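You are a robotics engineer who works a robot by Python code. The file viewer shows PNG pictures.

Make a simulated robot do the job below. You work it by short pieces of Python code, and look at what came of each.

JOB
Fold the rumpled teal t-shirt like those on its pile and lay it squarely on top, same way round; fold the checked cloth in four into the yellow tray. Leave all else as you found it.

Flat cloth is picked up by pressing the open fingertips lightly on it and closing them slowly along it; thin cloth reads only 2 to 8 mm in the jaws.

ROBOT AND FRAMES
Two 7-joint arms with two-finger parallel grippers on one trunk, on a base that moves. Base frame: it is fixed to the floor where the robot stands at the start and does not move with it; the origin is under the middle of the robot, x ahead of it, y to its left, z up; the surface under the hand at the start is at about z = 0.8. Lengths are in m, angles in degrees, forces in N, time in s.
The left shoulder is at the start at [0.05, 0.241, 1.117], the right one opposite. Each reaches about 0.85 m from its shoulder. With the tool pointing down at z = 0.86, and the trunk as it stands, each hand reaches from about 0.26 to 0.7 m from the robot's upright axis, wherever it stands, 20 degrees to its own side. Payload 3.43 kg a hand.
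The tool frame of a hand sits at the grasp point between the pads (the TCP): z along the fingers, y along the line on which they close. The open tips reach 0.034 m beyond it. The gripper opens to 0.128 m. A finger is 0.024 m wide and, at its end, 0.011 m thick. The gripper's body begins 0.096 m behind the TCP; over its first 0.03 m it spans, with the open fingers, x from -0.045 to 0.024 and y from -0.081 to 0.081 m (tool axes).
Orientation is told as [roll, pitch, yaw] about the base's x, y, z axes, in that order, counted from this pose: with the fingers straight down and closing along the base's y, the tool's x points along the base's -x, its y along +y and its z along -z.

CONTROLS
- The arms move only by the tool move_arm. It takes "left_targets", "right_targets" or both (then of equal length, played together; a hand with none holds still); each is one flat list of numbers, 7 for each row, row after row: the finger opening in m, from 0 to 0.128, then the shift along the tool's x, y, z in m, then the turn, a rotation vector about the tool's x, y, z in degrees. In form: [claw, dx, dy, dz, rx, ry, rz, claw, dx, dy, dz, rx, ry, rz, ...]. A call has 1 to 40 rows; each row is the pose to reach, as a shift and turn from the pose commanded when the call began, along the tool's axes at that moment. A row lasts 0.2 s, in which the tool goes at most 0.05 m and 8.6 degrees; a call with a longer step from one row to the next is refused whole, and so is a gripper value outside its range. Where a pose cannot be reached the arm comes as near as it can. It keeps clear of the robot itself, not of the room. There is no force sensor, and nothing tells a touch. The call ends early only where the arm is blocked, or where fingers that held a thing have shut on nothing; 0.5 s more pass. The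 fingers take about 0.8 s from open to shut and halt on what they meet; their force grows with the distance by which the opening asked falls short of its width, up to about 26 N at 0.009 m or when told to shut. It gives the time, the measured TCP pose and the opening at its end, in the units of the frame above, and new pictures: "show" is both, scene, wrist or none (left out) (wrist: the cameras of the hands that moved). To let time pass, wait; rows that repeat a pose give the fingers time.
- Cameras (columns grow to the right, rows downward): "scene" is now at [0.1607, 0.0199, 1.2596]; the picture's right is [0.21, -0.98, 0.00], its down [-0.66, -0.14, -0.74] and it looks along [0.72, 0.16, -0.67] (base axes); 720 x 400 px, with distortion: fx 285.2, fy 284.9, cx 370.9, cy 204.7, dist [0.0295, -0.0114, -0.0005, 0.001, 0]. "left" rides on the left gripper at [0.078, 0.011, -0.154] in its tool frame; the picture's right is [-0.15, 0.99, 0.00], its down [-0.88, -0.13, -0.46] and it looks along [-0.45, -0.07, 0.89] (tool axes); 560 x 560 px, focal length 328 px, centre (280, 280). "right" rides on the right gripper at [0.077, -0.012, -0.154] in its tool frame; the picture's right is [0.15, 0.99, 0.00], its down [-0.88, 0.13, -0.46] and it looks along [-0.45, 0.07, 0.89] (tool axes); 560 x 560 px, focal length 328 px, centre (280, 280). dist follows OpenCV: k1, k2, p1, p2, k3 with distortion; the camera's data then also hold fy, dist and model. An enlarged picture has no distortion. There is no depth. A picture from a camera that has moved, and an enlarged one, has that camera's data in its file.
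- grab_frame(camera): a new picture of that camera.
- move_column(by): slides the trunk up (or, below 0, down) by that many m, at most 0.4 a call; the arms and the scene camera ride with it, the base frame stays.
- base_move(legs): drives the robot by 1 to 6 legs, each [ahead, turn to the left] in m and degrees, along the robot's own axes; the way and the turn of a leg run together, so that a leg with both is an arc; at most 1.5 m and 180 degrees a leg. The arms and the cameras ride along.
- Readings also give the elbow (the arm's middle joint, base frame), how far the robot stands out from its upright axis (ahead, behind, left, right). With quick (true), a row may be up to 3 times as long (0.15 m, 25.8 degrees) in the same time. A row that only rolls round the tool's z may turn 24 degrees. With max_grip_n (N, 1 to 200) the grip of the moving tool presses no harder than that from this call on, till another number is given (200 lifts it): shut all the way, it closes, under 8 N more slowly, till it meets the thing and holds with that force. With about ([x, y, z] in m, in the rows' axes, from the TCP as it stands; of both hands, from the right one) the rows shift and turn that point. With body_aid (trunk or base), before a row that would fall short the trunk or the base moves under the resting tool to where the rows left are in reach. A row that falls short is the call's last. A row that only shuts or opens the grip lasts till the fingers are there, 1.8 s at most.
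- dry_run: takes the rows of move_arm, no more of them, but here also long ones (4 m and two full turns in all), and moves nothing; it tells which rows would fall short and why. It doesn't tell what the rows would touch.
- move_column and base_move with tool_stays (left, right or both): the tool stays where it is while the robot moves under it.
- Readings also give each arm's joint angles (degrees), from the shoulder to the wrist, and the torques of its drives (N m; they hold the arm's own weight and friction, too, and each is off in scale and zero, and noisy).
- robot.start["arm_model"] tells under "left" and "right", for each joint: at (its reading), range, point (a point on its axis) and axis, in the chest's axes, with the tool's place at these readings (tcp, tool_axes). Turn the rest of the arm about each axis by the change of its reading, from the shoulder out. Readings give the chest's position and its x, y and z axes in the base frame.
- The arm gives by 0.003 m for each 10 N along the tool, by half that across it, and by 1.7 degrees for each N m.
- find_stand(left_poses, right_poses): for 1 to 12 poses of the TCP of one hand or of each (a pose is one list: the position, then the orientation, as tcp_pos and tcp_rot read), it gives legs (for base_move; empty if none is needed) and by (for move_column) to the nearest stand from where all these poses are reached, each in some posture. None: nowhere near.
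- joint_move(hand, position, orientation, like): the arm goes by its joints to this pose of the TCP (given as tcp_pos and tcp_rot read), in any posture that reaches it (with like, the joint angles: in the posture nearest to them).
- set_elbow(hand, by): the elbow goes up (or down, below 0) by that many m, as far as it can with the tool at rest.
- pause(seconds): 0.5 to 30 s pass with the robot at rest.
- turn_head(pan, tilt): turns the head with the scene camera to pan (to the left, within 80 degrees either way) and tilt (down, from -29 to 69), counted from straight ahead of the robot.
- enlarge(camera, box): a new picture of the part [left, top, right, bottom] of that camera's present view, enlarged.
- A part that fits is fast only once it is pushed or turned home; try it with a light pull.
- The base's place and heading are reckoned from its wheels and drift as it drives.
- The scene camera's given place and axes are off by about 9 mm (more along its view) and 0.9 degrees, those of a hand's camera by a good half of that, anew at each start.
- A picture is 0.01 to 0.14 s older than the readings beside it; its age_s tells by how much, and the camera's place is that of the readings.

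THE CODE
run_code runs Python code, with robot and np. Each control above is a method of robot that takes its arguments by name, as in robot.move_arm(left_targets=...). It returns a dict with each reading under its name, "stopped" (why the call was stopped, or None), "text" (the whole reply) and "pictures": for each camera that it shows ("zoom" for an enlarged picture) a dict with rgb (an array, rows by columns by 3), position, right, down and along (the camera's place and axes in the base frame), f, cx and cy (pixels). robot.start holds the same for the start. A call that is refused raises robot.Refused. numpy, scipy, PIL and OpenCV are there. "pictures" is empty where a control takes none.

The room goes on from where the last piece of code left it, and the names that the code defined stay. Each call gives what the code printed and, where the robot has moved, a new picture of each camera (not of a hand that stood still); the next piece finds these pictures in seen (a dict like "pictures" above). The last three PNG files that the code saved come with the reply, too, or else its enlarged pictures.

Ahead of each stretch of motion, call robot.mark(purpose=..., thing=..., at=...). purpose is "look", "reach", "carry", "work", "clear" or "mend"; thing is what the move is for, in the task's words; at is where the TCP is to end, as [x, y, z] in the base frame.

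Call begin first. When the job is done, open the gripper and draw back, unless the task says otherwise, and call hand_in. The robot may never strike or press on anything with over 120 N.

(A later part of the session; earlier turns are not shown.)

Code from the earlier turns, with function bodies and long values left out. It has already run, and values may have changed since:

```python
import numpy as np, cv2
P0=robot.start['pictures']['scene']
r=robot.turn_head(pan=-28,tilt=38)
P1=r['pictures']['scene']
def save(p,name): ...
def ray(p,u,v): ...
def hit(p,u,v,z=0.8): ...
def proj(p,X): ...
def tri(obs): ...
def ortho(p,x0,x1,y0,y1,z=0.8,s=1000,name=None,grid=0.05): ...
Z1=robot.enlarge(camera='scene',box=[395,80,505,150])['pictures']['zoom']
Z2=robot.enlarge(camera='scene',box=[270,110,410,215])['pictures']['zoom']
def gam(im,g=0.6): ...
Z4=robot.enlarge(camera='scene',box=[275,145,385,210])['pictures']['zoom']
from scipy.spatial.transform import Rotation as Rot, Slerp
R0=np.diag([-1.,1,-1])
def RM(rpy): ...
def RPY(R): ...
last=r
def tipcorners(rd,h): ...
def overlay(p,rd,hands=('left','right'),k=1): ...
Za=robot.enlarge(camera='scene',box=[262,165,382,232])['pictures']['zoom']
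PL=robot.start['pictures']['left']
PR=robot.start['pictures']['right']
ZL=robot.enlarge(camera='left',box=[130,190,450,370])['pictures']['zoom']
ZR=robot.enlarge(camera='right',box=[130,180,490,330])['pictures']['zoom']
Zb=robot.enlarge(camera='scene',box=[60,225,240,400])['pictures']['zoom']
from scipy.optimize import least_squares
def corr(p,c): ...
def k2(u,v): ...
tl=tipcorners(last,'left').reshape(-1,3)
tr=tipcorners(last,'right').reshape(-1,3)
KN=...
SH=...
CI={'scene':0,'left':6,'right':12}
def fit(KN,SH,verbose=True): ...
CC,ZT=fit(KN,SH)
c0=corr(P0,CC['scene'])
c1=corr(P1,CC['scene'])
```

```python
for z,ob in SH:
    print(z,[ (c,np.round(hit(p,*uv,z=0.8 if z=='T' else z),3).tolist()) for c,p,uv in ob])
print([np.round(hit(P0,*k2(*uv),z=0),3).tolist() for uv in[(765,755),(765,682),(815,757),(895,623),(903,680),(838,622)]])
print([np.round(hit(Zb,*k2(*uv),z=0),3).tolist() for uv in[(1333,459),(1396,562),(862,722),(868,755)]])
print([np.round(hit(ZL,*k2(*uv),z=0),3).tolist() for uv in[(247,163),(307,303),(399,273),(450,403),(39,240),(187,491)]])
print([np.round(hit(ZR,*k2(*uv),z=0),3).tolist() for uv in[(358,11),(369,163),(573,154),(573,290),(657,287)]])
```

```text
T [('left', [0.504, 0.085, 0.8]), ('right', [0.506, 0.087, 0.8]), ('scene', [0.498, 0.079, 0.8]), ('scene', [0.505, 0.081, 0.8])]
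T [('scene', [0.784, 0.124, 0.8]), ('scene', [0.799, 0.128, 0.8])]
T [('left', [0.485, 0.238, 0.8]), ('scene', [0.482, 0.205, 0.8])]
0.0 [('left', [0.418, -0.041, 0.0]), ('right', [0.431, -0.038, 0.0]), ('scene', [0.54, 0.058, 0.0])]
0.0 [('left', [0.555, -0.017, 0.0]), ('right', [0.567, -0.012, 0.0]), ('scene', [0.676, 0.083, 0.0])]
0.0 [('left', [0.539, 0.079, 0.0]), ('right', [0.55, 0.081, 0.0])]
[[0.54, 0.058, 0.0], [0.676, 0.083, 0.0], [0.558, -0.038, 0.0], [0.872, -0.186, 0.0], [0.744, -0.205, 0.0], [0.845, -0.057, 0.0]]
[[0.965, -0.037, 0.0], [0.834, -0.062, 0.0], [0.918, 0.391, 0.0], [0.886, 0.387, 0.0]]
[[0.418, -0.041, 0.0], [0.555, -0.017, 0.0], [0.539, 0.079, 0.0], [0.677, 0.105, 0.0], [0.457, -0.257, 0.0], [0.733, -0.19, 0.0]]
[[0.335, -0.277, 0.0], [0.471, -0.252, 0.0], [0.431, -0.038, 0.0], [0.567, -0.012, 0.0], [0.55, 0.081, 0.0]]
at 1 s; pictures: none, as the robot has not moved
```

```python
SH=[SH[0],SH[1],
('T',[('left',ZL,k2(545,629)),('scene',Zb,k2(547,728))]),
(0.0,[('left',ZL,k2(247,163)),('right',ZR,k2(573,154))]),
(0.0,[('left',ZL,k2(307,303)),('right',ZR,k2(573,290))]),
(0.0,[('left',ZL,k2(399,273)),('right',ZR,k2(657,287)),('scene',P0,k2(765,755))]),
(0.0,[('left',ZL,k2(450,403)),('scene',P0,k2(765,682))]),
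(0.0,[('left',ZL,k2(187,491)),('scene',P0,k2(903,680))]),
(0.0,[('scene',Zb,k2(1396,562)),('scene',P0,k2(838,622))]),
(0.0,[('left',ZL,k2(39,240)),('right',ZR,k2(369,163))]),
]
CC,ZT=fit(KN,SH)
c0=corr(P0,CC['scene']);c1=corr(P1,CC['scene'])
for uv in [(557,143),(417,97)]: print(hit(c1,*uv,z=ZT))
for uv in [(172,270),(274,112),(719,277)]: print(hit(c0,*uv,z=ZT))
print(hit(corr(Zb,CC['scene']),*k2(1440,308),z=ZT),hit(corr(Zb,CC['scene']),*k2(640,797),z=ZT))
print(hit(corr(ZR,CC['right']),*k2(0,436),z=ZT),hit(corr(ZR,CC['right']),*k2(1119,388),z=ZT))
print(hit(corr(ZL,CC['left']),*k2(140,630),z=ZT),hit(corr(ZL,CC['left']),*k2(1119,321),z=ZT))
```

```text
cost 15.744319543129908 maxres 1.963768005674377 8
[[ 0.0003 -0.0005 -0.0026  0.0906 -0.7059  0.5198]
 [ 0.0013  0.      0.0094  0.0246  0.0119 -0.1606]
 [ 0.0009  0.0026 -0.0011  0.548  -0.079   0.0558]]
sd [[0.0017 0.0016 0.0012 0.1964 0.2064 0.098 ]
 [0.0007 0.0007 0.0011 0.1778 0.1692 0.1779]
 [0.0008 0.0008 0.0011 0.1788 0.1702 0.1543]]
ztable 0.7978808427268517 0.0013638303963970783
[[ 0.505   0.0887  0.7982]
 [ 0.8015  0.1372  0.7979]
 [ 0.4899  0.2189  0.7975]
 [ 0.4216 -0.0395 -0.    ]
 [ 0.5575 -0.0139  0.0001]
 [ 0.5409  0.0797 -0.0001]
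 [ 0.6777  0.1055 -0.0001]
 [ 0.7359 -0.186   0.0001]
 [ 0.8458 -0.042  -0.    ]
 [ 0.4614 -0.254  -0.    ]]
[ 0.6927 -1.0745  0.7979]
[ 1.3832 -0.9503  0.7979]
[0.395  0.4744 0.7979]
[1.094  0.6105 0.7979]
[ 0.5921 -0.5265  0.7979]
[ 0.5059 -0.092   0.7979] [0.4518 0.1889 0.7979]
[ 0.5505 -0.3257  0.7979] [0.4664 0.1162 0.7979]
[0.4713 0.0905 0.7979] [0.4136 0.3921 0.7979]
at 1 s; pictures: none, as the robot has not moved
```

```python
def cs(p,cam='scene'): return corr(p,CC[cam])
TH=10.9; T0=np.array([0.3965,0.4745]) 
def setframe(t0,th):
    global T0,TH,U,V,RT
    T0=np.array(t0,float);TH=th
    U=np.array([np.cos(np.radians(TH)),np.sin(np.radians(TH)),0]);V=np.array([-U[1],U[0],0]);RT=np.stack([U,V,[0,0,1.]],1)
setframe(T0,TH)
def W(a,b,h=0): return np.array([T0[0],T0[1],ZT])+a*U+b*V+np.array([0,0,h])
def TB(X): return (np.array(X)-np.array([T0[0],T0[1],ZT]))@RT
def ht(p,u,v,h=0): return TB(hit(p,u,v,ZT+h))
z1=cs(Z1)
print('pile bottom',ht(z1,398,343,0.002),ht(z1,150,252,0.005),ht(z1,552,263,0.01))
for h in(.05,.06,.07): print(h,[ht(z1,*uv,h)[:2] for uv in[(410,263),(161,172),(310,122),(557,188)]])
z2=cs(Z2)
print('tray base',ht(z2,575,158),ht(z2,380,193))
for h in(.03,.035,.04): print(h,[ht(z2,*uv,h)[:2] for uv in[(323,165),(577,120),(280,68),(508,45)]])
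print('cloth',[ht(cs(Zb),*k2(*uv)) for uv in[(972,506),(832,58),(8,383)]],ht(c0,*k2(461,511)))
z4=cs(Z4)
print('shirt',[ht(z4,*k2(*uv),0.003) for uv in[(215,590),(730,710),(1203,578),(1100,430)]])
print('robot',TB([0,0,0]))
print('far',TB([1.3832,-0.9503,ZT]),TB([1.094,0.6105,ZT]),TB([0.6927,-1.0745,ZT]))
```

```text
pile bottom [ 0.242  -1.3235  0.002 ] [ 0.4495 -1.3037  0.005 ] [ 0.244  -1.4938  0.01  ]
0.05 [array([ 0.2523, -1.336 ]), array([ 0.4734, -1.3343]), array([ 0.4753, -1.5001]), array([ 0.2689, -1.5211])]
0.06 [array([ 0.2383, -1.3153]), array([ 0.4541, -1.3136]), array([ 0.456 , -1.4754]), array([ 0.2545, -1.496 ])]
0.07 [array([ 0.2243, -1.2946]), array([ 0.4349, -1.2929]), array([ 0.4367, -1.4508]), array([ 0.2401, -1.4709])]
tray base [ 0.3222 -1.0968  0.    ] [ 0.3845 -0.9204  0.    ]
0.03 [array([ 0.4111, -0.8815]), array([ 0.3343, -1.1088]), array([ 0.6189, -0.9607]), array([ 0.514, -1.176])]
0.035 [array([ 0.4027, -0.8768]), array([ 0.3267, -1.1015]), array([ 0.608, -0.955]), array([ 0.5044, -1.1679])]
0.04 [array([ 0.3942, -0.8721]), array([ 0.3191, -1.0942]), array([ 0.5972, -0.9494]), array([ 0.4947, -1.1598])]
cloth [array([ 0.0342, -0.3989,  0.    ]), array([ 0.3334, -0.4077,  0.    ]), array([ 0.3385, -0.1055,  0.    ])] [ 0.0354 -0.0988  0.    ]
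shirt [array([ 0.3302, -0.6884,  0.003 ]), array([ 0.2145, -0.7561,  0.003 ]), array([ 0.1872, -0.8677,  0.003 ]), array([ 0.2528, -0.8873,  0.003 ])]
robot [-0.4791 -0.391  -0.7979]
far [ 0.6995 -1.5857  0.    ] [0.7106 0.0017 0.    ] [-0.0021 -1.5771  0.    ]
at 1 s; pictures: none, as the robot has not moved
```

```python
def basepose(rd): return np.array(rd['robot x, y, heading'],float)
def legs_to(rd,a,b,hd=0):
    x,y,h=basepose(rd); G=W(a,b)[:2]; d=G-[x,y]; ang=np.degrees(np.arctan2(d[1],d[0]))
    return [[0,float(ang-h)],[float(np.linalg.norm(d)),0],[0,float(TH+hd-ang)]]
lg=legs_to(last,-0.25,-0.68); print(lg)
robot.mark(purpose="reach",thing="rumpled teal t-shirt",at=W(0.24,-0.823,0.252).tolist())
r=robot.base_move(legs=lg); print(r['stopped'],r['robot x, y, heading'])
r=robot.turn_head(pan=0,tilt=52); last=r; print(r['text'])
print(TB([*basepose(r)[:2],0]))
```

```text
[[0, -40.70106506692996], [0.37030269084153383, 0], [0, 51.30106506692996]]
None [0.2861, -0.241, 9.2]
clock: 9.4
left_tcp_pos: [0.6212, 0.0462, 0.9708]
left_tcp_rot: [0.0, 0.1, 9.3]
left_opening: 0.1281
left_joint angles: [102.9, 56.4, -87.0, 120.2, -76.8, 98.2, -115.0]
left_joint torques: [10.18, -1.8, 5.88, -0.38, -0.05, 0.03, 0.1]
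left_elbow: [0.438, 0.28, 1.16]
right_tcp_pos: [0.7908, -0.3018, 1.0505]
right_tcp_rot: [0.0, 0.0, 9.3]
right_opening: 0.1281
right_joint angles: [116.6, 29.1, -98.0, 84.1, -67.4, 97.5, -125.1]
right_joint torques: [13.08, -1.74, 5.71, -1.27, 0.03, 0.11, 0.06]
right_elbow: [0.645, -0.561, 1.24]
trunk travel left (down, up): [-0.288, 0.113]
robot x, y, heading: [0.2861, -0.241, 9.3]
stands out: [0.54, 0.28, 0.55, 0.44]
chest position: [0.2867, -0.2396, 1.1166]
chest axes: [[0.987, 0.1608, 0.0], [-0.1608, 0.987, 0.0], [0.0, 0.0, 1.0]]
head pan, tilt: [0.0, 51.9]
[-0.2437 -0.6817 -0.7979]
at 9 s; pictures: scene, right, left
```

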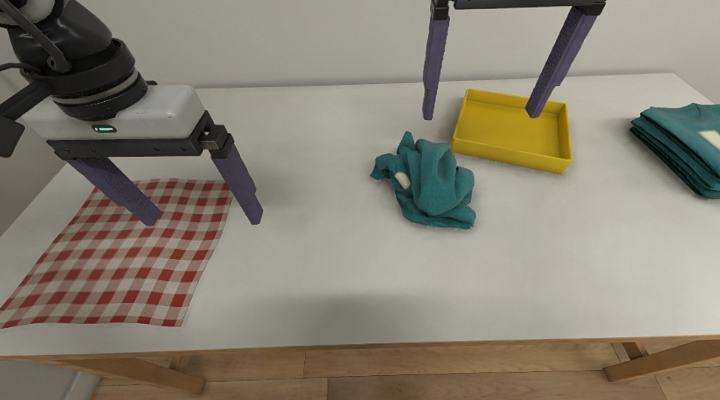

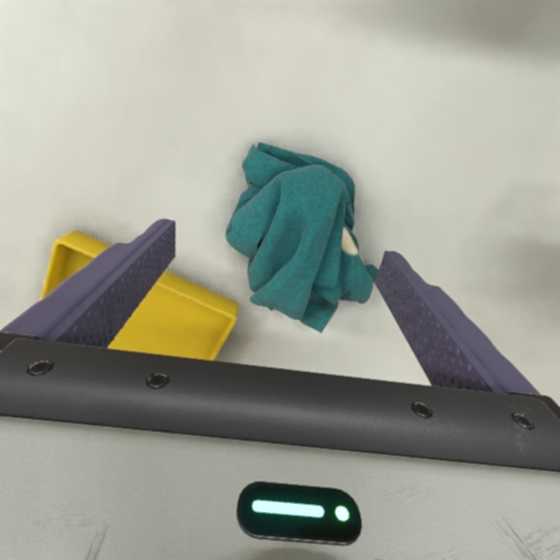

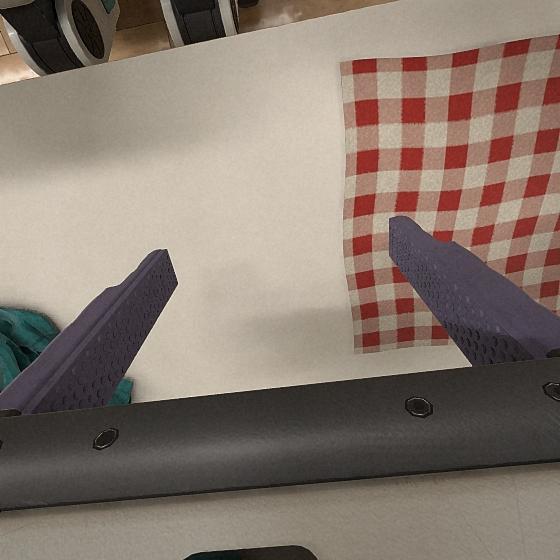

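```python
def zoom(cam,box):
    return cs(robot.enlarge(camera=cam,box=[int(round(x)) for x in box])['pictures']['zoom'],cam)
def show(p,name,k=2,g=0.75,flip=False):
    im=cv2.resize(gam(p['rgb'],g),None,fx=k,fy=k,interpolation=cv2.INTER_CUBIC)
    save(im,name); return im
S=cs(seen['scene']);SL=cs(seen['left'],'left');SR=cs(seen['right'],'right')
A=zoom('scene',[350,122,500,236]);B=zoom('right',[205,135,405,335]);C=zoom('left',[0,270,150,420])
show(A,'a.png');show(B,'b.png');show(C,'c.png',k=1.5)
print('edge',ht(S,0,356),ht(S,360,345),ht(S,719,337),'far',ht(S,672,72),ht(S,210,88))
print('cloth',ht(S,181,326),ht(SL,341,62),ht(SL,354,353))
print('tray',[ht(S,*uv,.038) for uv in[(451,139),(572,160),(467,89),(568,103)]])
```

```text
edge [ 0.0081 -0.1506  0.    ] [ 0.0056 -0.665   0.    ] [ 0.0022 -1.1753  0.    ] far [ 0.7253 -1.592  -0.    ] [ 0.7195 -0.225   0.    ]
cloth [ 0.0414 -0.3962  0.    ] [ 0.0403 -0.3946  0.    ] [ 0.3421 -0.4057  0.    ]
tray [array([ 0.4099, -0.8701,  0.038 ]), array([ 0.3308, -1.0984,  0.038 ]), array([ 0.6097, -0.9516,  0.038 ]), array([ 0.5295, -1.1791,  0.038 ])]
at 9 s; pictures: a.png, b.png, c.png
```

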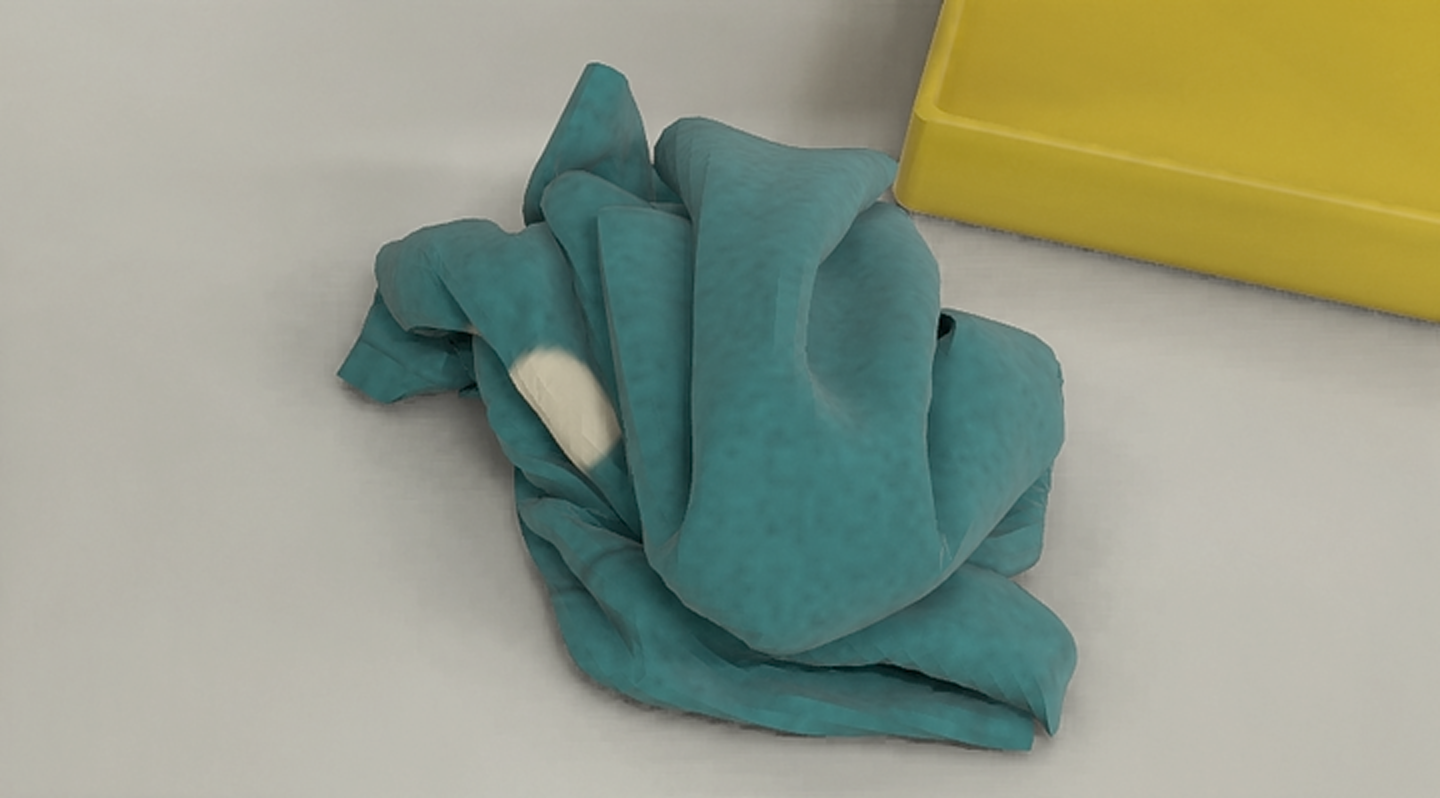

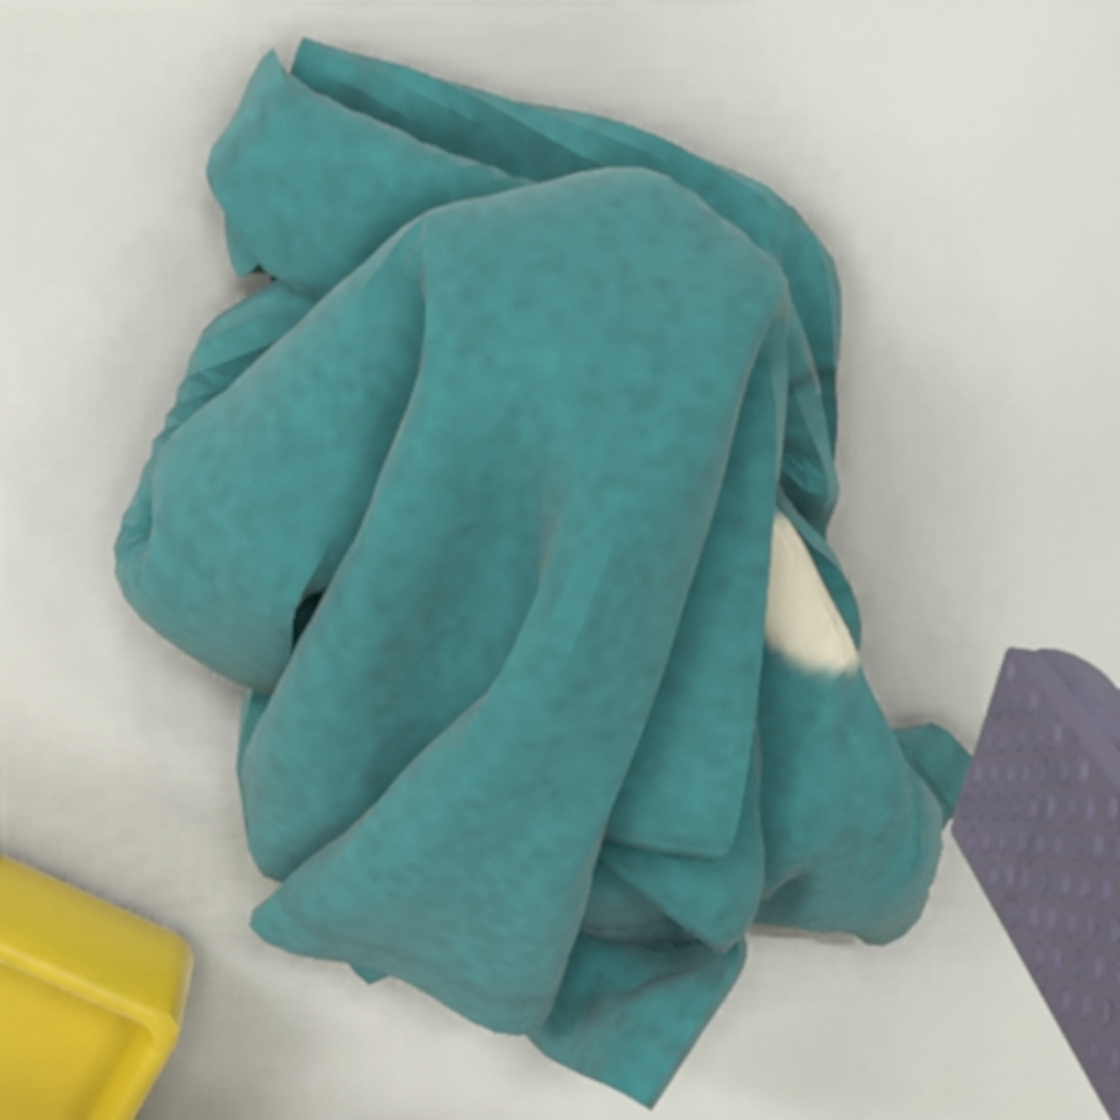

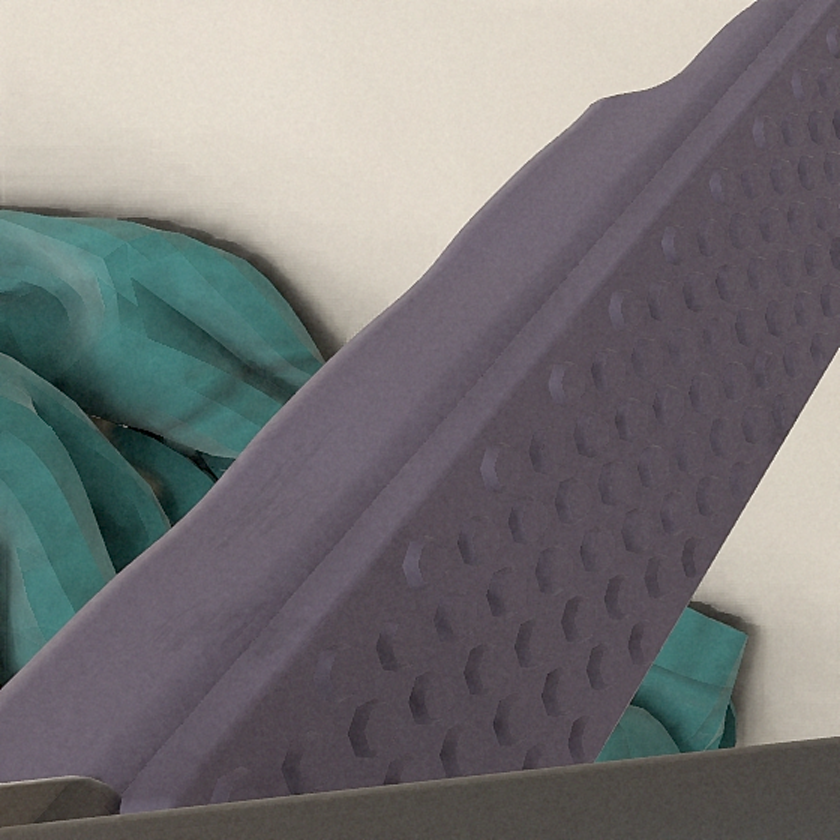

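```python
def t3(*obs):
    X,e=tri([(p,(u-(k-1)/2)/k,(v-(k-1)/2)/k) for p,u,v,k in obs]); return np.round(TB(X),4),np.round(max(e),4)
print('K1',t3((A,600,208,2),(B,728,853,2)))
print('K2',t3((A,897,163,2),(B,252,918,2)))
print('K3',t3((A,592,64,2),(B,652,1107,2)))
print('K3b',t3((A,526,205,2),(B,745,955,2)))
print('K3c',t3((A,628,78,2),(B,545,1052,2)),t3((A,650,175,2),(B,530,1037,2)))
print('K4',t3((A,338,375,2),(C,746,635,1.5)))
print('K5',t3((A,1032,745,2),(B,303,39,2)))
print('K6',t3((A,1053,735,2),(B,273,50,2)))
print('print',t3((A,513,370,2),(B,858,668,2)))
# re-anchor the table frame on what is seen now
setframe(W(0.0056,0.003)[:2],TH-0.33)
print('edge',ht(S,0,356),ht(S,360,345),ht(S,719,337),'cloth',ht(S,181,326),'robot',TB([*basepose(last)[:2],0]))
save(np.hstack([cv2.resize(gam(zoom('scene',[385,125,425,160])['rgb'],.7),None,fx=1.4,fy=1.4),]),'a.png')
Bk=zoom('right',[280,280,350,350]); show(Bk,'b.png',k=1.5)
Ak=zoom('scene',[365,150,405,185]); show(Ak,'c.png',k=1.5)
```

```text
K1 (array([ 0.3328, -0.7625,  0.0736]), np.float64(0.0001))
K2 (array([ 0.3731, -0.8589,  0.0514]), np.float64(0.0007))
K3 (array([ 0.3977, -0.767 ,  0.073 ]), np.float64(0.0002))
K3b (array([ 0.3747, -0.7462,  0.0399]), np.float64(0.0015))
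K3c (array([ 0.4004, -0.7848,  0.0595]), np.float64(0.0068)) (array([ 0.4174, -0.7906,  0.0153]), np.float64(0.0034))
K4 (array([ 0.3392, -0.6882,  0.0038]), np.float64(0.0004))
K5 (array([ 0.1933, -0.8665,  0.0074]), np.float64(0.0003))
K6 (array([ 0.196 , -0.8724,  0.0079]), np.float64(0.0005))
print (array([ 0.3001, -0.7366,  0.0442]), np.float64(0.0006))
edge [ 0.0034 -0.1536  0.    ] [ 0.0039 -0.668   0.    ] [ 0.0034 -1.1783  0.    ] cloth [ 0.0381 -0.399   0.    ] robot [-0.2454 -0.6861 -0.7979]
at 9 s; pictures: a.png, b.png, c.png
```

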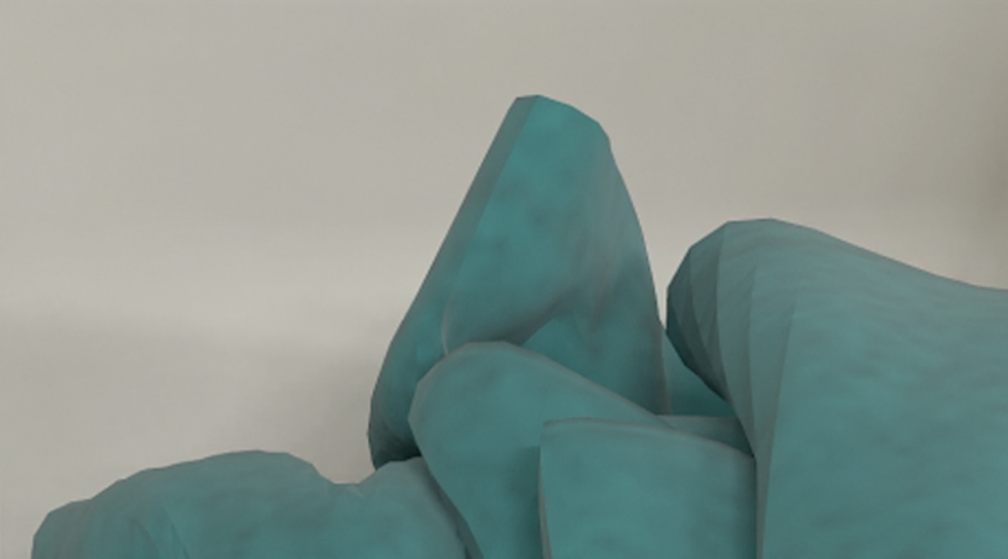

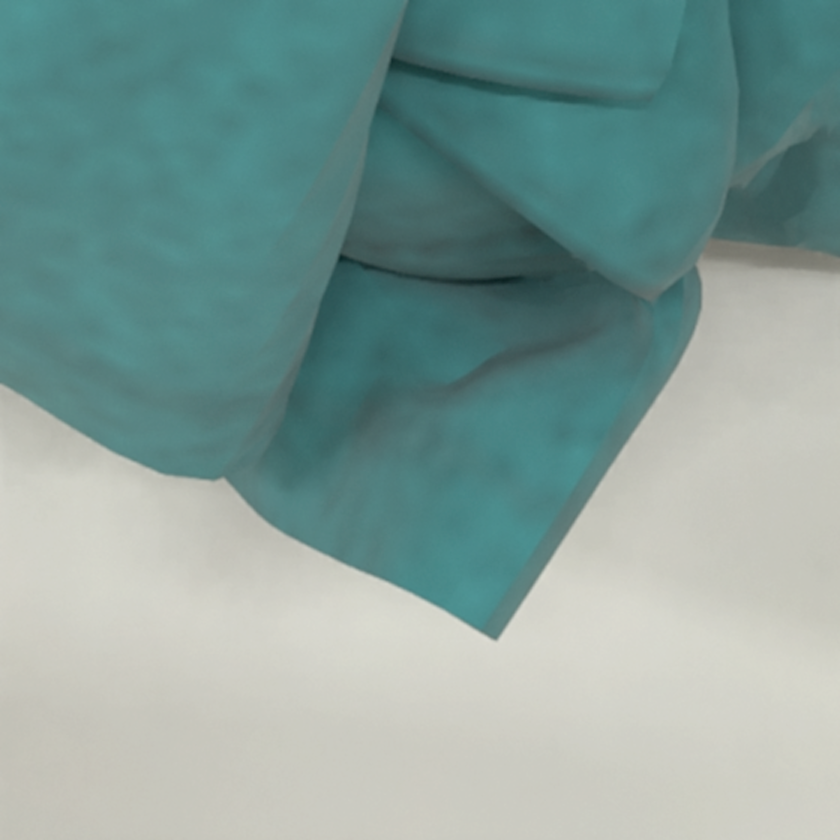

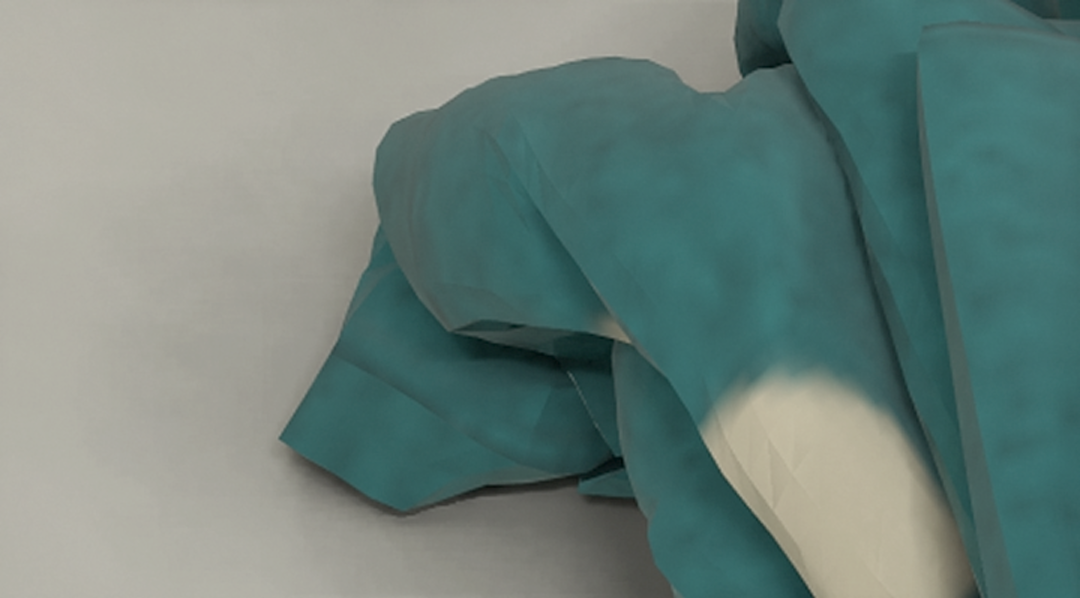

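```python
HN={'L':'left','R':'right'}
CMD={}
def sync(rd,hands=('left','right')):
    for h in hands:
        o=CMD[h][2] if h in CMD else rd[h+'_opening']
        CMD[h]=[np.array(rd[h+'_tcp_pos'],float),RM(rd[h+'_tcp_rot']),min(o,0.128)]
sync(last)
def OD(d,y):
    """tool orientation in table axes from finger direction d and closing axis y"""
    z=np.array(d,float);z/=np.linalg.norm(z);y=np.array(y,float);y=y-z*(y@z);y/=np.linalg.norm(y)
    return np.stack([np.cross(y,z),y,z],1)
def OY(yaw=0,fwd=0,left=0):
    """down, turned by yaw, then the fingers leaned forward / to the left (table axes)"""
    return Rot.from_rotvec(np.radians([left,-fwd,0])).as_matrix()@Rot.from_euler('z',yaw,degrees=True).as_matrix()@R0
TIP=0.034
def cur(h):
    p,R,o=CMD[h]; Rt=RT.T@R
    return TB(p)+Rt[:,2]*TIP,Rt,o
def K(tip=None,O=None,g=None,v=None,n=None): return dict(tip=tip,O=O,g=g,v=v,n=n)
def plan(L=None,R=None,v=0.2,smooth=0,w=38):
    """keyframes give the fingertip centre in table coordinates"""
    ks={h:k for h,k in(('left',L),('right',R)) if k}
    N=len(next(iter(ks.values())));st={h:cur(h) for h in ks};tr={h:[st[h]] for h in ks}
    for i in range(N):
        n=1;tg={}
        for h,k in ks.items():
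            k=k[i];p0,O0,g0=st[h]
            p1=p0 if k['tip'] is None else np.array(k['tip'],float);O1=O0 if k['O'] is None else k['O'];g1=g0 if k['g'] is None else k['g']
            tg[h]=(p1,O1,g1);vv=k['v'] or v
            d=max(np.linalg.norm(p1-p0),np.linalg.norm(p1-O1[:,2]*TIP-p0+O0[:,2]*TIP));an=np.degrees(Rot.from_matrix(O0.T@O1).magnitude())
            n=max(n,int(np.ceil(d/(vv*.2)-1e-6)),int(np.ceil(an/(w*.2)-1e-6)),k['n'] or 1)
        for h in ks:
            p0,O0,g0=st[h];p1,O1,g1=tg[h];rv=Rot.from_matrix(O0.T@O1).as_rotvec()
            for j in range(1,n+1):
                t=j/n;tr[h].append((p0+(p1-p0)*t,O0@Rot.from_rotvec(rv*t).as_matrix(),g0+(g1-g0)*t))
            st[h]=tg[h]
    for h in ks:
        P=np.array([x[0] for x in tr[h]])
        for _ in range(smooth): P[1:-1]=.25*P[:-2]+.5*P[1:-1]+.25*P[2:]
        tr[h]=[(P[j],tr[h][j][1],tr[h][j][2]) for j in range(1,len(P))]
    return tr
def torows(h,seq):
    p0,Rc,_=CMD[h];rows=[]
    for tip,O,g in seq:
        Rb=RT@O;p=W(*(tip-O[:,2]*TIP))
        rows+=[float(np.clip(g,0,.128))]+list(map(float,Rc.T@(p-p0)))+list(map(float,np.degrees(Rot.from_matrix(Rc.T@Rb).as_rotvec())))
    return rows
def dry(tr):
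    n=len(next(iter(tr.values())));idx=sorted(set(np.linspace(0,n-1,min(n,40)).round().astype(int)))
    r=robot.dry_run(**{h+'_targets':torows(h,[s[i] for i in idx]) for h,s in tr.items()});print('rows',n,'|',r['text']);return r
def status(r):
    for h in('left','right'):
        R=RT.T@RM(r[h+'_tcp_rot']);tip=TB(r[h+'_tcp_pos'])+R[:,2]*TIP
        print(h,'tip',np.round(tip,4),'err',np.round((np.array(r[h+'_tcp_pos'])-CMD[h][0])@RT*1000,1),'open',r[h+'_opening'],'q',r[h+'_joint angles'],'tq',r[h+'_joint torques'])
def run(tr,purpose=None,thing=None,quiet=False,**kw):
    global last
    if purpose:
        h=list(tr)[-1];tip,O,g=tr[h][-1];robot.mark(purpose=purpose,thing=thing,at=[round(float(x),4) for x in W(*(tip-O[:,2]*TIP))])
    n=len(next(iter(tr.values())))
    for i in range(0,n,40):
        r=robot.move_arm(**{h+'_targets':torows(h,s[i:i+40]) for h,s in tr.items()},**kw);last=r
        for h,s in tr.items():
            tip,O,g=s[i:i+40][-1];CMD[h]=[W(*(tip-O[:,2]*TIP)),RT@O,g]
        if r['stopped']:
            print('STOPPED',r['stopped']);status(r);sync(r,list(tr));return r
    if not quiet: status(r)
    return r
def epi(p,u,v,k,q,poly,kq):
    best=None
    for a,b in zip(poly[:-1],poly[1:]):
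        for t in np.linspace(0,1,21):
            w=np.array(a)*(1-t)+np.array(b)*t;X,e=tri([(p,(u-(k-1)/2)/k,(v-(k-1)/2)/k),(q,(w[0]-(kq-1)/2)/kq,(w[1]-(kq-1)/2)/kq)])
            if best is None or max(e)<best[1]: best=(np.round(TB(X),4),max(e),w)
    return best
print('K3',t3((A,592,64,2),(B,652,1107,2)),t3((A,526,205,2),(B,745,955,2)))
print(epi(A,628,78,2,B,[(652,1107),(545,1052),(530,1037)],2),epi(A,643,130,2,B,[(652,1107),(545,1052),(530,1037)],2))
print('topfold tip',t3((A,690,118,2),(B,515,1033,2)),'fold2',t3((A,570,172,2),(B,725,950,2)))
print(cur('right'),cur('left'))
```

```text
K3 (array([ 0.3965, -0.7678,  0.073 ]), np.float64(0.0002)) (array([ 0.3734, -0.7471,  0.0399]), np.float64(0.0015))
(array([ 0.3937, -0.7787,  0.0695]), 5.9173511718012464e-05, array([ 603.85, 1082.25])) (array([ 0.408 , -0.7881,  0.0379]), 4.2991724616263973e-05, array([ 543.5, 1050.5]))
topfold tip (array([ 0.392 , -0.7985,  0.0555]), np.float64(0.0004)) fold2 (array([ 0.3593, -0.7578,  0.064 ]), np.float64(0.0009))
(array([ 0.2396, -0.8385,  0.2186]), array([[-0.9998,  0.0222,  0.    ],
       [ 0.0222,  0.9998,  0.    ],
       [ 0.    ,  0.    , -1.    ]]), 0.128) (array([ 0.1367, -0.4653,  0.1389]), array([[-0.9998,  0.0222, -0.0017],
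       [ 0.0222,  0.9998,  0.    ],
       [ 0.0017,  0.    , -1.    ]]), 0.128)
at 9 s; pictures: none, as the robot has not moved
```

```python
Og=OY(-49.5,fwd=10,left=0)
g0=np.array([0.394,-0.7655,0.04])
pre=g0-Og[:,2]*0.06
full=plan(R=[K(pre,Og,0.032),K(g0),K(g0+[-.03,.02,.2]),K([0.24,-0.68,0.60],OY(-10,fwd=60,left=10))])
dry(full)
r=run(plan(R=[K(pre,Og,0.032)],v=0.15),'reach','rumpled teal t-shirt')
```

```text
rows 25 | every row is in reach
left tip [ 0.1366 -0.4654  0.1391] err [-0.1 -0.2  0.2] open 0.1281 q [102.9, 56.4, -87.0, 120.2, -76.8, 98.2, -115.0] tq [9.7, -1.39, 6.0, -0.36, -0.01, 0.03, 0.11]
right tip [ 0.3837 -0.766   0.099 ] err [ 0.1 -0.5 -0.1] open 0.0319 q [102.2, 7.4, -105.7, 53.7, -78.9, 78.8, -86.7] tq [16.14, -0.16, 4.45, -0.88, -0.18, -0.17, 0.17]
at 11 s; pictures: scene, right
```

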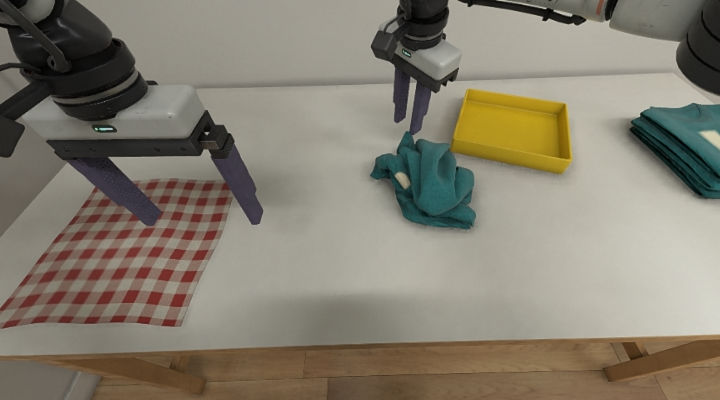

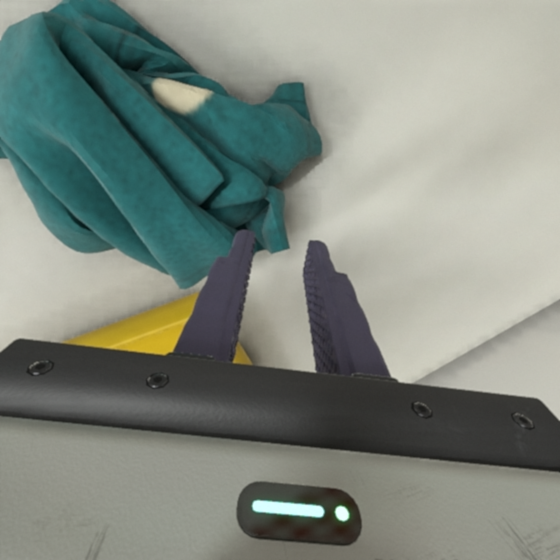

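```python
Bk=zoom('right',[150,60,350,290]); show(Bk,'a.png',k=1.5)
run(plan(R=[K(g0,v=0.1)]),'reach','rumpled teal t-shirt',quiet=True)
r=run(plan(R=[K(g=0.0)]))
print(r['right_opening'])
r=run(plan(R=[K(g0+[-.01,.01,.08]),K([0.31,-0.72,0.30],OY(-35,fwd=30,left=5))],v=0.18,smooth=2),'work','rumpled teal t-shirt')
```

```text
left tip [ 0.1367 -0.4653  0.1389] err [0. 0. 0.] open 0.1281 q [102.9, 56.4, -87.0, 120.2, -76.8, 98.2, -115.0] tq [10.36, -1.93, 5.65, -0.3, -0.02, 0.03, 0.1]
right tip [ 0.3941 -0.766   0.04  ] err [-0.1 -0.5 -0.1] open 0.0025 q [96.1, 5.8, -107.3, 50.1, -81.4, 73.6, -88.1] tq [16.25, -0.87, 4.39, -0.72, -0.08, -0.03, 0.09]
0.0025
left tip [ 0.1368 -0.4653  0.1388] err [ 0.1 -0.  -0.1] open 0.1281 q [102.9, 56.4, -87.0, 120.2, -76.8, 98.2, -115.0] tq [10.62, -1.87, 6.08, -0.03, -0.07, 0.04, 0.15]
right tip [ 0.3102 -0.7203  0.301 ] err [ 0.3 -0.2  1. ] open 0.0025 q [126.6, 17.9, -98.7, 86.9, -81.3, 78.8, -76.9] tq [11.83, -0.82, 5.79, -2.54, -0.37, -0.17, 0.04]
at 16 s; pictures: scene, right, a.png
```

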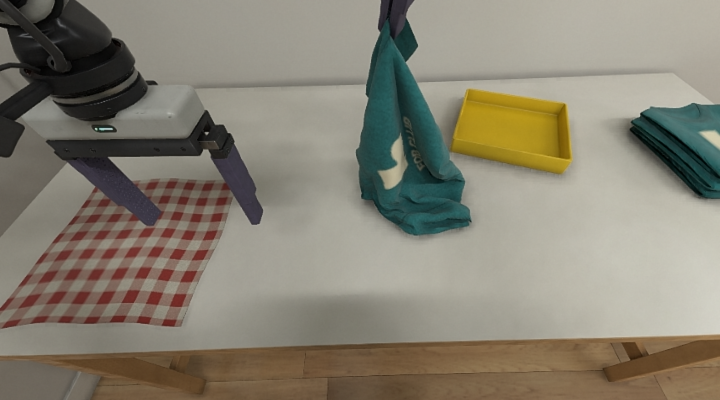

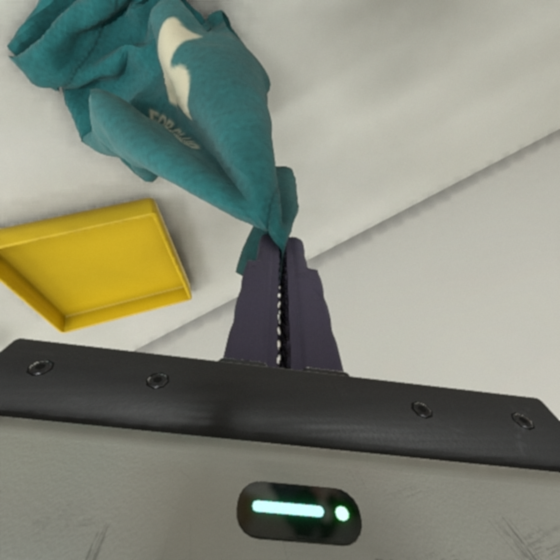

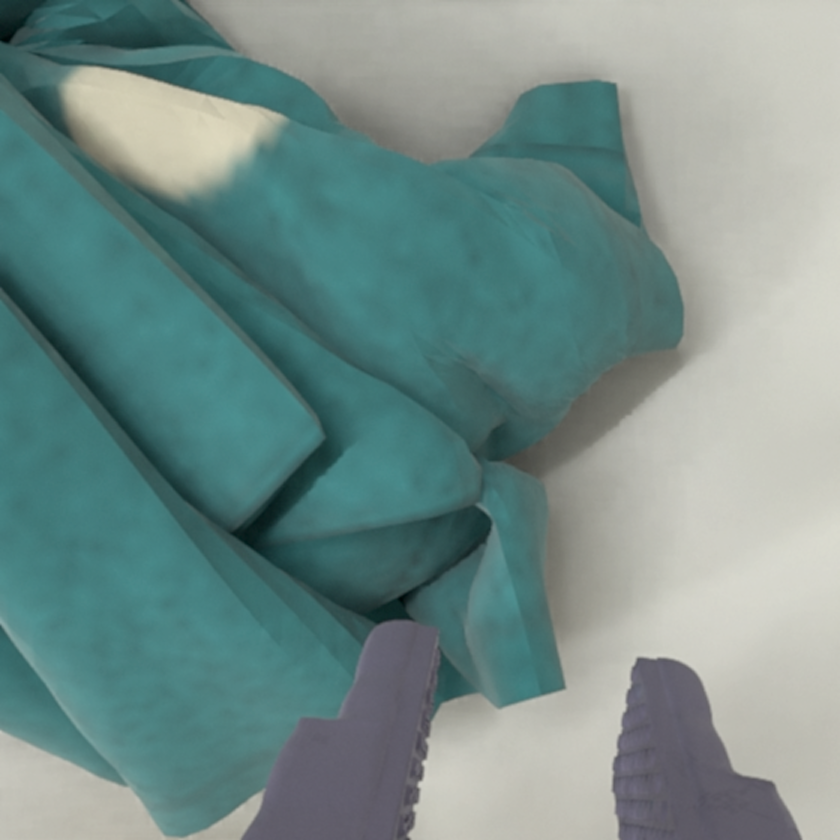

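```python
def mosaic(cam,box,k=4):
    """sharp k-times picture of a part of the view, as one pinhole picture"""
    base=cs(robot.grab_frame(camera=cam)['pictures'][cam],cam)
    l,t,r_,b=box;Wd,Hd=int((r_-l)*k),int((b-t)*k)
    out=dict(position=base['position'],right=base['right'],down=base['down'],along=base['along'],f=base['f']*k,cx=(base['cx']-l)*k,cy=(base['cy']-t)*k)
    im=np.zeros((Hd,Wd,3),np.float32);wt=np.zeros((Hd,Wd),np.float32)
    FH,FW=base['rgb'].shape[:2];tw,th=FW/k,FH/k
    nx=max(1,int(np.ceil((r_-l)/(tw*.88))));ny=max(1,int(np.ceil((b-t)/(th*.88))))
    for i in range(nx):
        for j in range(ny):
            cx=l+(r_-l)*(i+.5)/nx;cy=t+(b-t)*(j+.5)/ny
            cx=np.clip(cx,tw/2,FW-tw/2);cy=np.clip(cy,th/2,FH-th/2)
            z=zoom(cam,[cx-tw/2,cy-th/2,cx+tw/2,cy+th/2])
            s=out['f']/z['f'];M=np.array([[s,0,out['cx']-s*z['cx']],[0,s,out['cy']-s*z['cy']]])
            h,w=z['rgb'].shape[:2];m=np.minimum.outer(np.minimum(np.arange(h),np.arange(h)[::-1]),np.minimum(np.arange(w),np.arange(w)[::-1])).astype(np.float32).clip(0,15)**2
            m=cv2.warpAffine(m,M,(Wd,Hd));im+=cv2.warpAffine(z['rgb'].astype(np.float32),M,(Wd,Hd),flags=cv2.INTER_CUBIC,borderMode=cv2.BORDER_REPLICATE)*m[...,None];wt+=m
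    out['rgb']=(im/np.maximum(wt,1e-6)[...,None]).clip(0,255).astype(np.uint8);return out
A=mosaic('scene',[330,0,500,250],k=4.5);show(A,'a.png',k=1,g=.7)
B=zoom('right',[0,0,310,310]);show(B,'b.png',k=2,g=.7)
C=zoom('left',[0,220,200,420]);show(C,'c.png',k=1,g=.7)
```

```text
at 17 s; pictures: a.png, b.png, c.png
```

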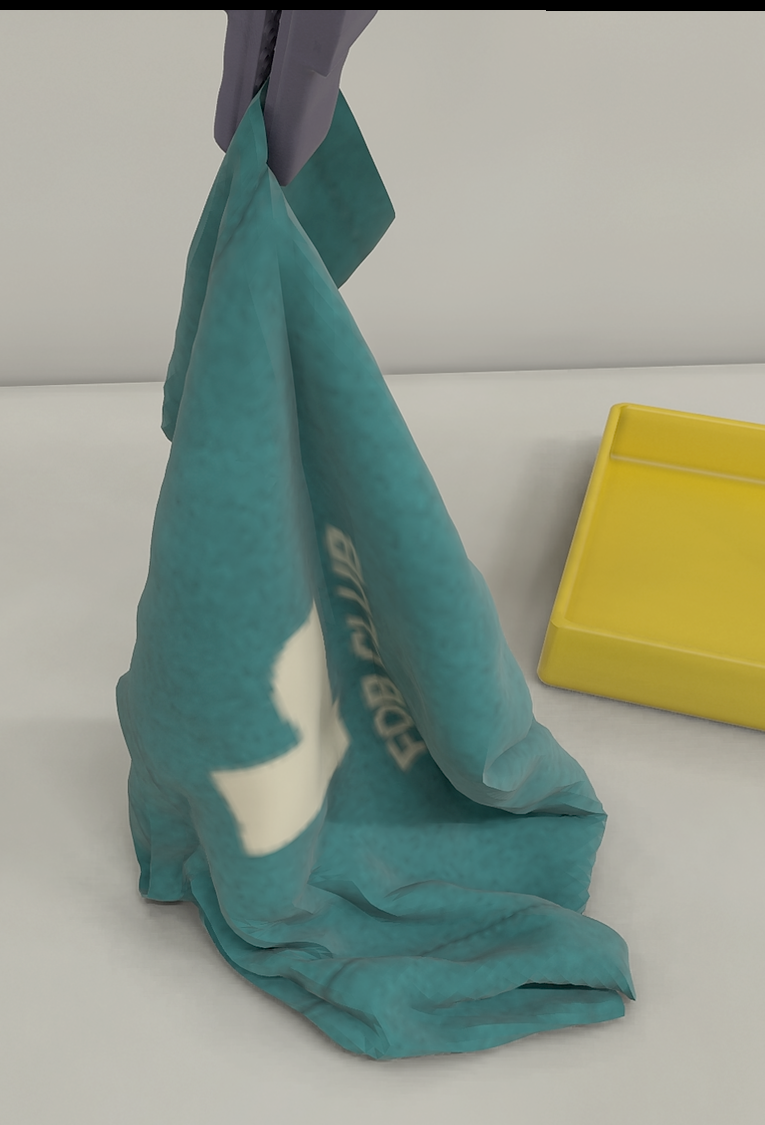

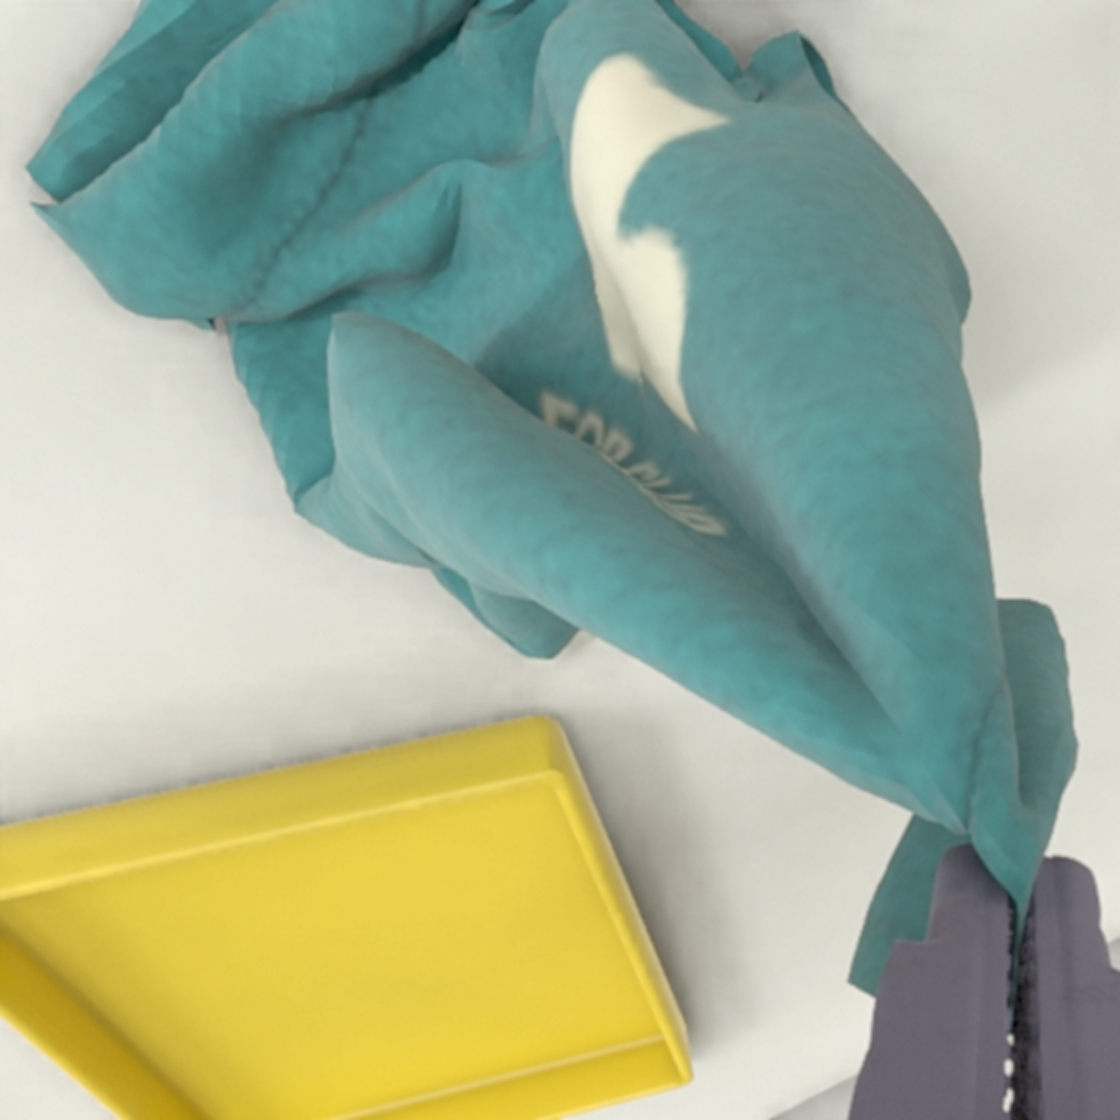

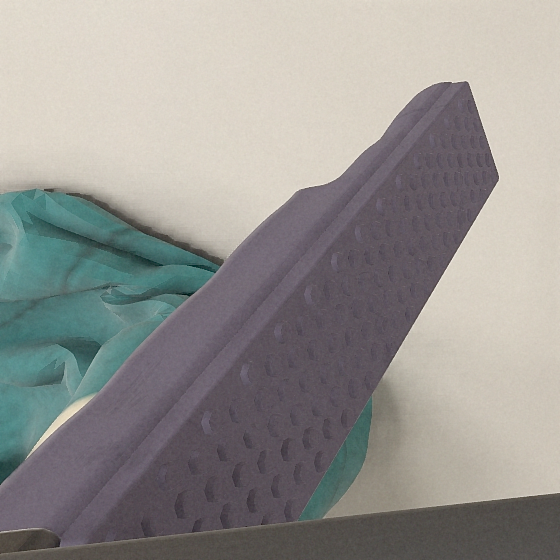

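```python
A2=zoom('scene',[355,170,480,240]);show(A2,'a.png',k=2,g=.65)
C2=zoom('left',[0,270,110,380]);show(C2,'b.png',k=1.5,g=.65)
def orthoT(p,a0,a1,b0,b1,h=0.0,s=1500,name=None,grid=0.05,g=.7,pts=None):
    H=int(round((a1-a0)*s));Wd=int(round((b1-b0)*s))
    aa=a1-(np.arange(H)+.5)/s; bb=b1-(np.arange(Wd)+.5)/s
    X,Y=np.meshgrid(aa,bb,indexing='ij')
    Pw=W(0,0,h)+X.reshape(-1,1)*U+Y.reshape(-1,1)*V
    uv=proj(p,Pw).astype(np.float32)
    im=cv2.remap(gam(np.ascontiguousarray(p['rgb']),g),uv[:,0].reshape(H,Wd),uv[:,1].reshape(H,Wd),cv2.INTER_CUBIC)
    if grid:
        ov=im.copy();ra=range(int(np.ceil(a0/grid-1e-6)),int(np.floor(a1/grid+1e-6))+1);rb=range(int(np.ceil(b0/grid-1e-6)),int(np.floor(b1/grid+1e-6))+1)
        for k in ra: y=int(round((a1-k*grid)*s)); cv2.line(ov,(0,y),(Wd,y),(0,0,255),1)
        for k in rb: x=int(round((b1-k*grid)*s)); cv2.line(ov,(x,0),(x,H),(0,0,255),1)
        im=cv2.addWeighted(im,0.75,ov,0.25,0)
        for k in ra: y=int(round((a1-k*grid)*s)); cv2.putText(im,'%.2f'%(k*grid),(2,y-2),0,0.42,(255,0,255),1,cv2.LINE_AA)
        for k in rb: x=int(round((b1-k*grid)*s)); cv2.putText(im,'%.2f'%(k*grid),(x+2,12),0,0.42,(255,0,255),1,cv2.LINE_AA)
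    for q in(pts or []):
        q=np.atleast_2d(q);xy=np.stack([(b1-q[:,1])*s,(a1-q[:,0])*s],1).round().astype(np.int32)
        if len(xy)==1: cv2.circle(im,tuple(map(int,xy[0])),4,(255,0,0),1,cv2.LINE_AA)
        else: cv2.polylines(im,[xy],len(xy)>2,(255,0,0),1,cv2.LINE_AA)
    if name: save(im,name)
    return im
save(np.hstack([orthoT(A2,.13,.38,-.92,-.64,h=.005,s=2400),orthoT(C2,.13,.38,-.92,-.64,h=.005,s=2400)]),'c.png')
```

```text
at 17 s; pictures: a.png, b.png, c.png
```

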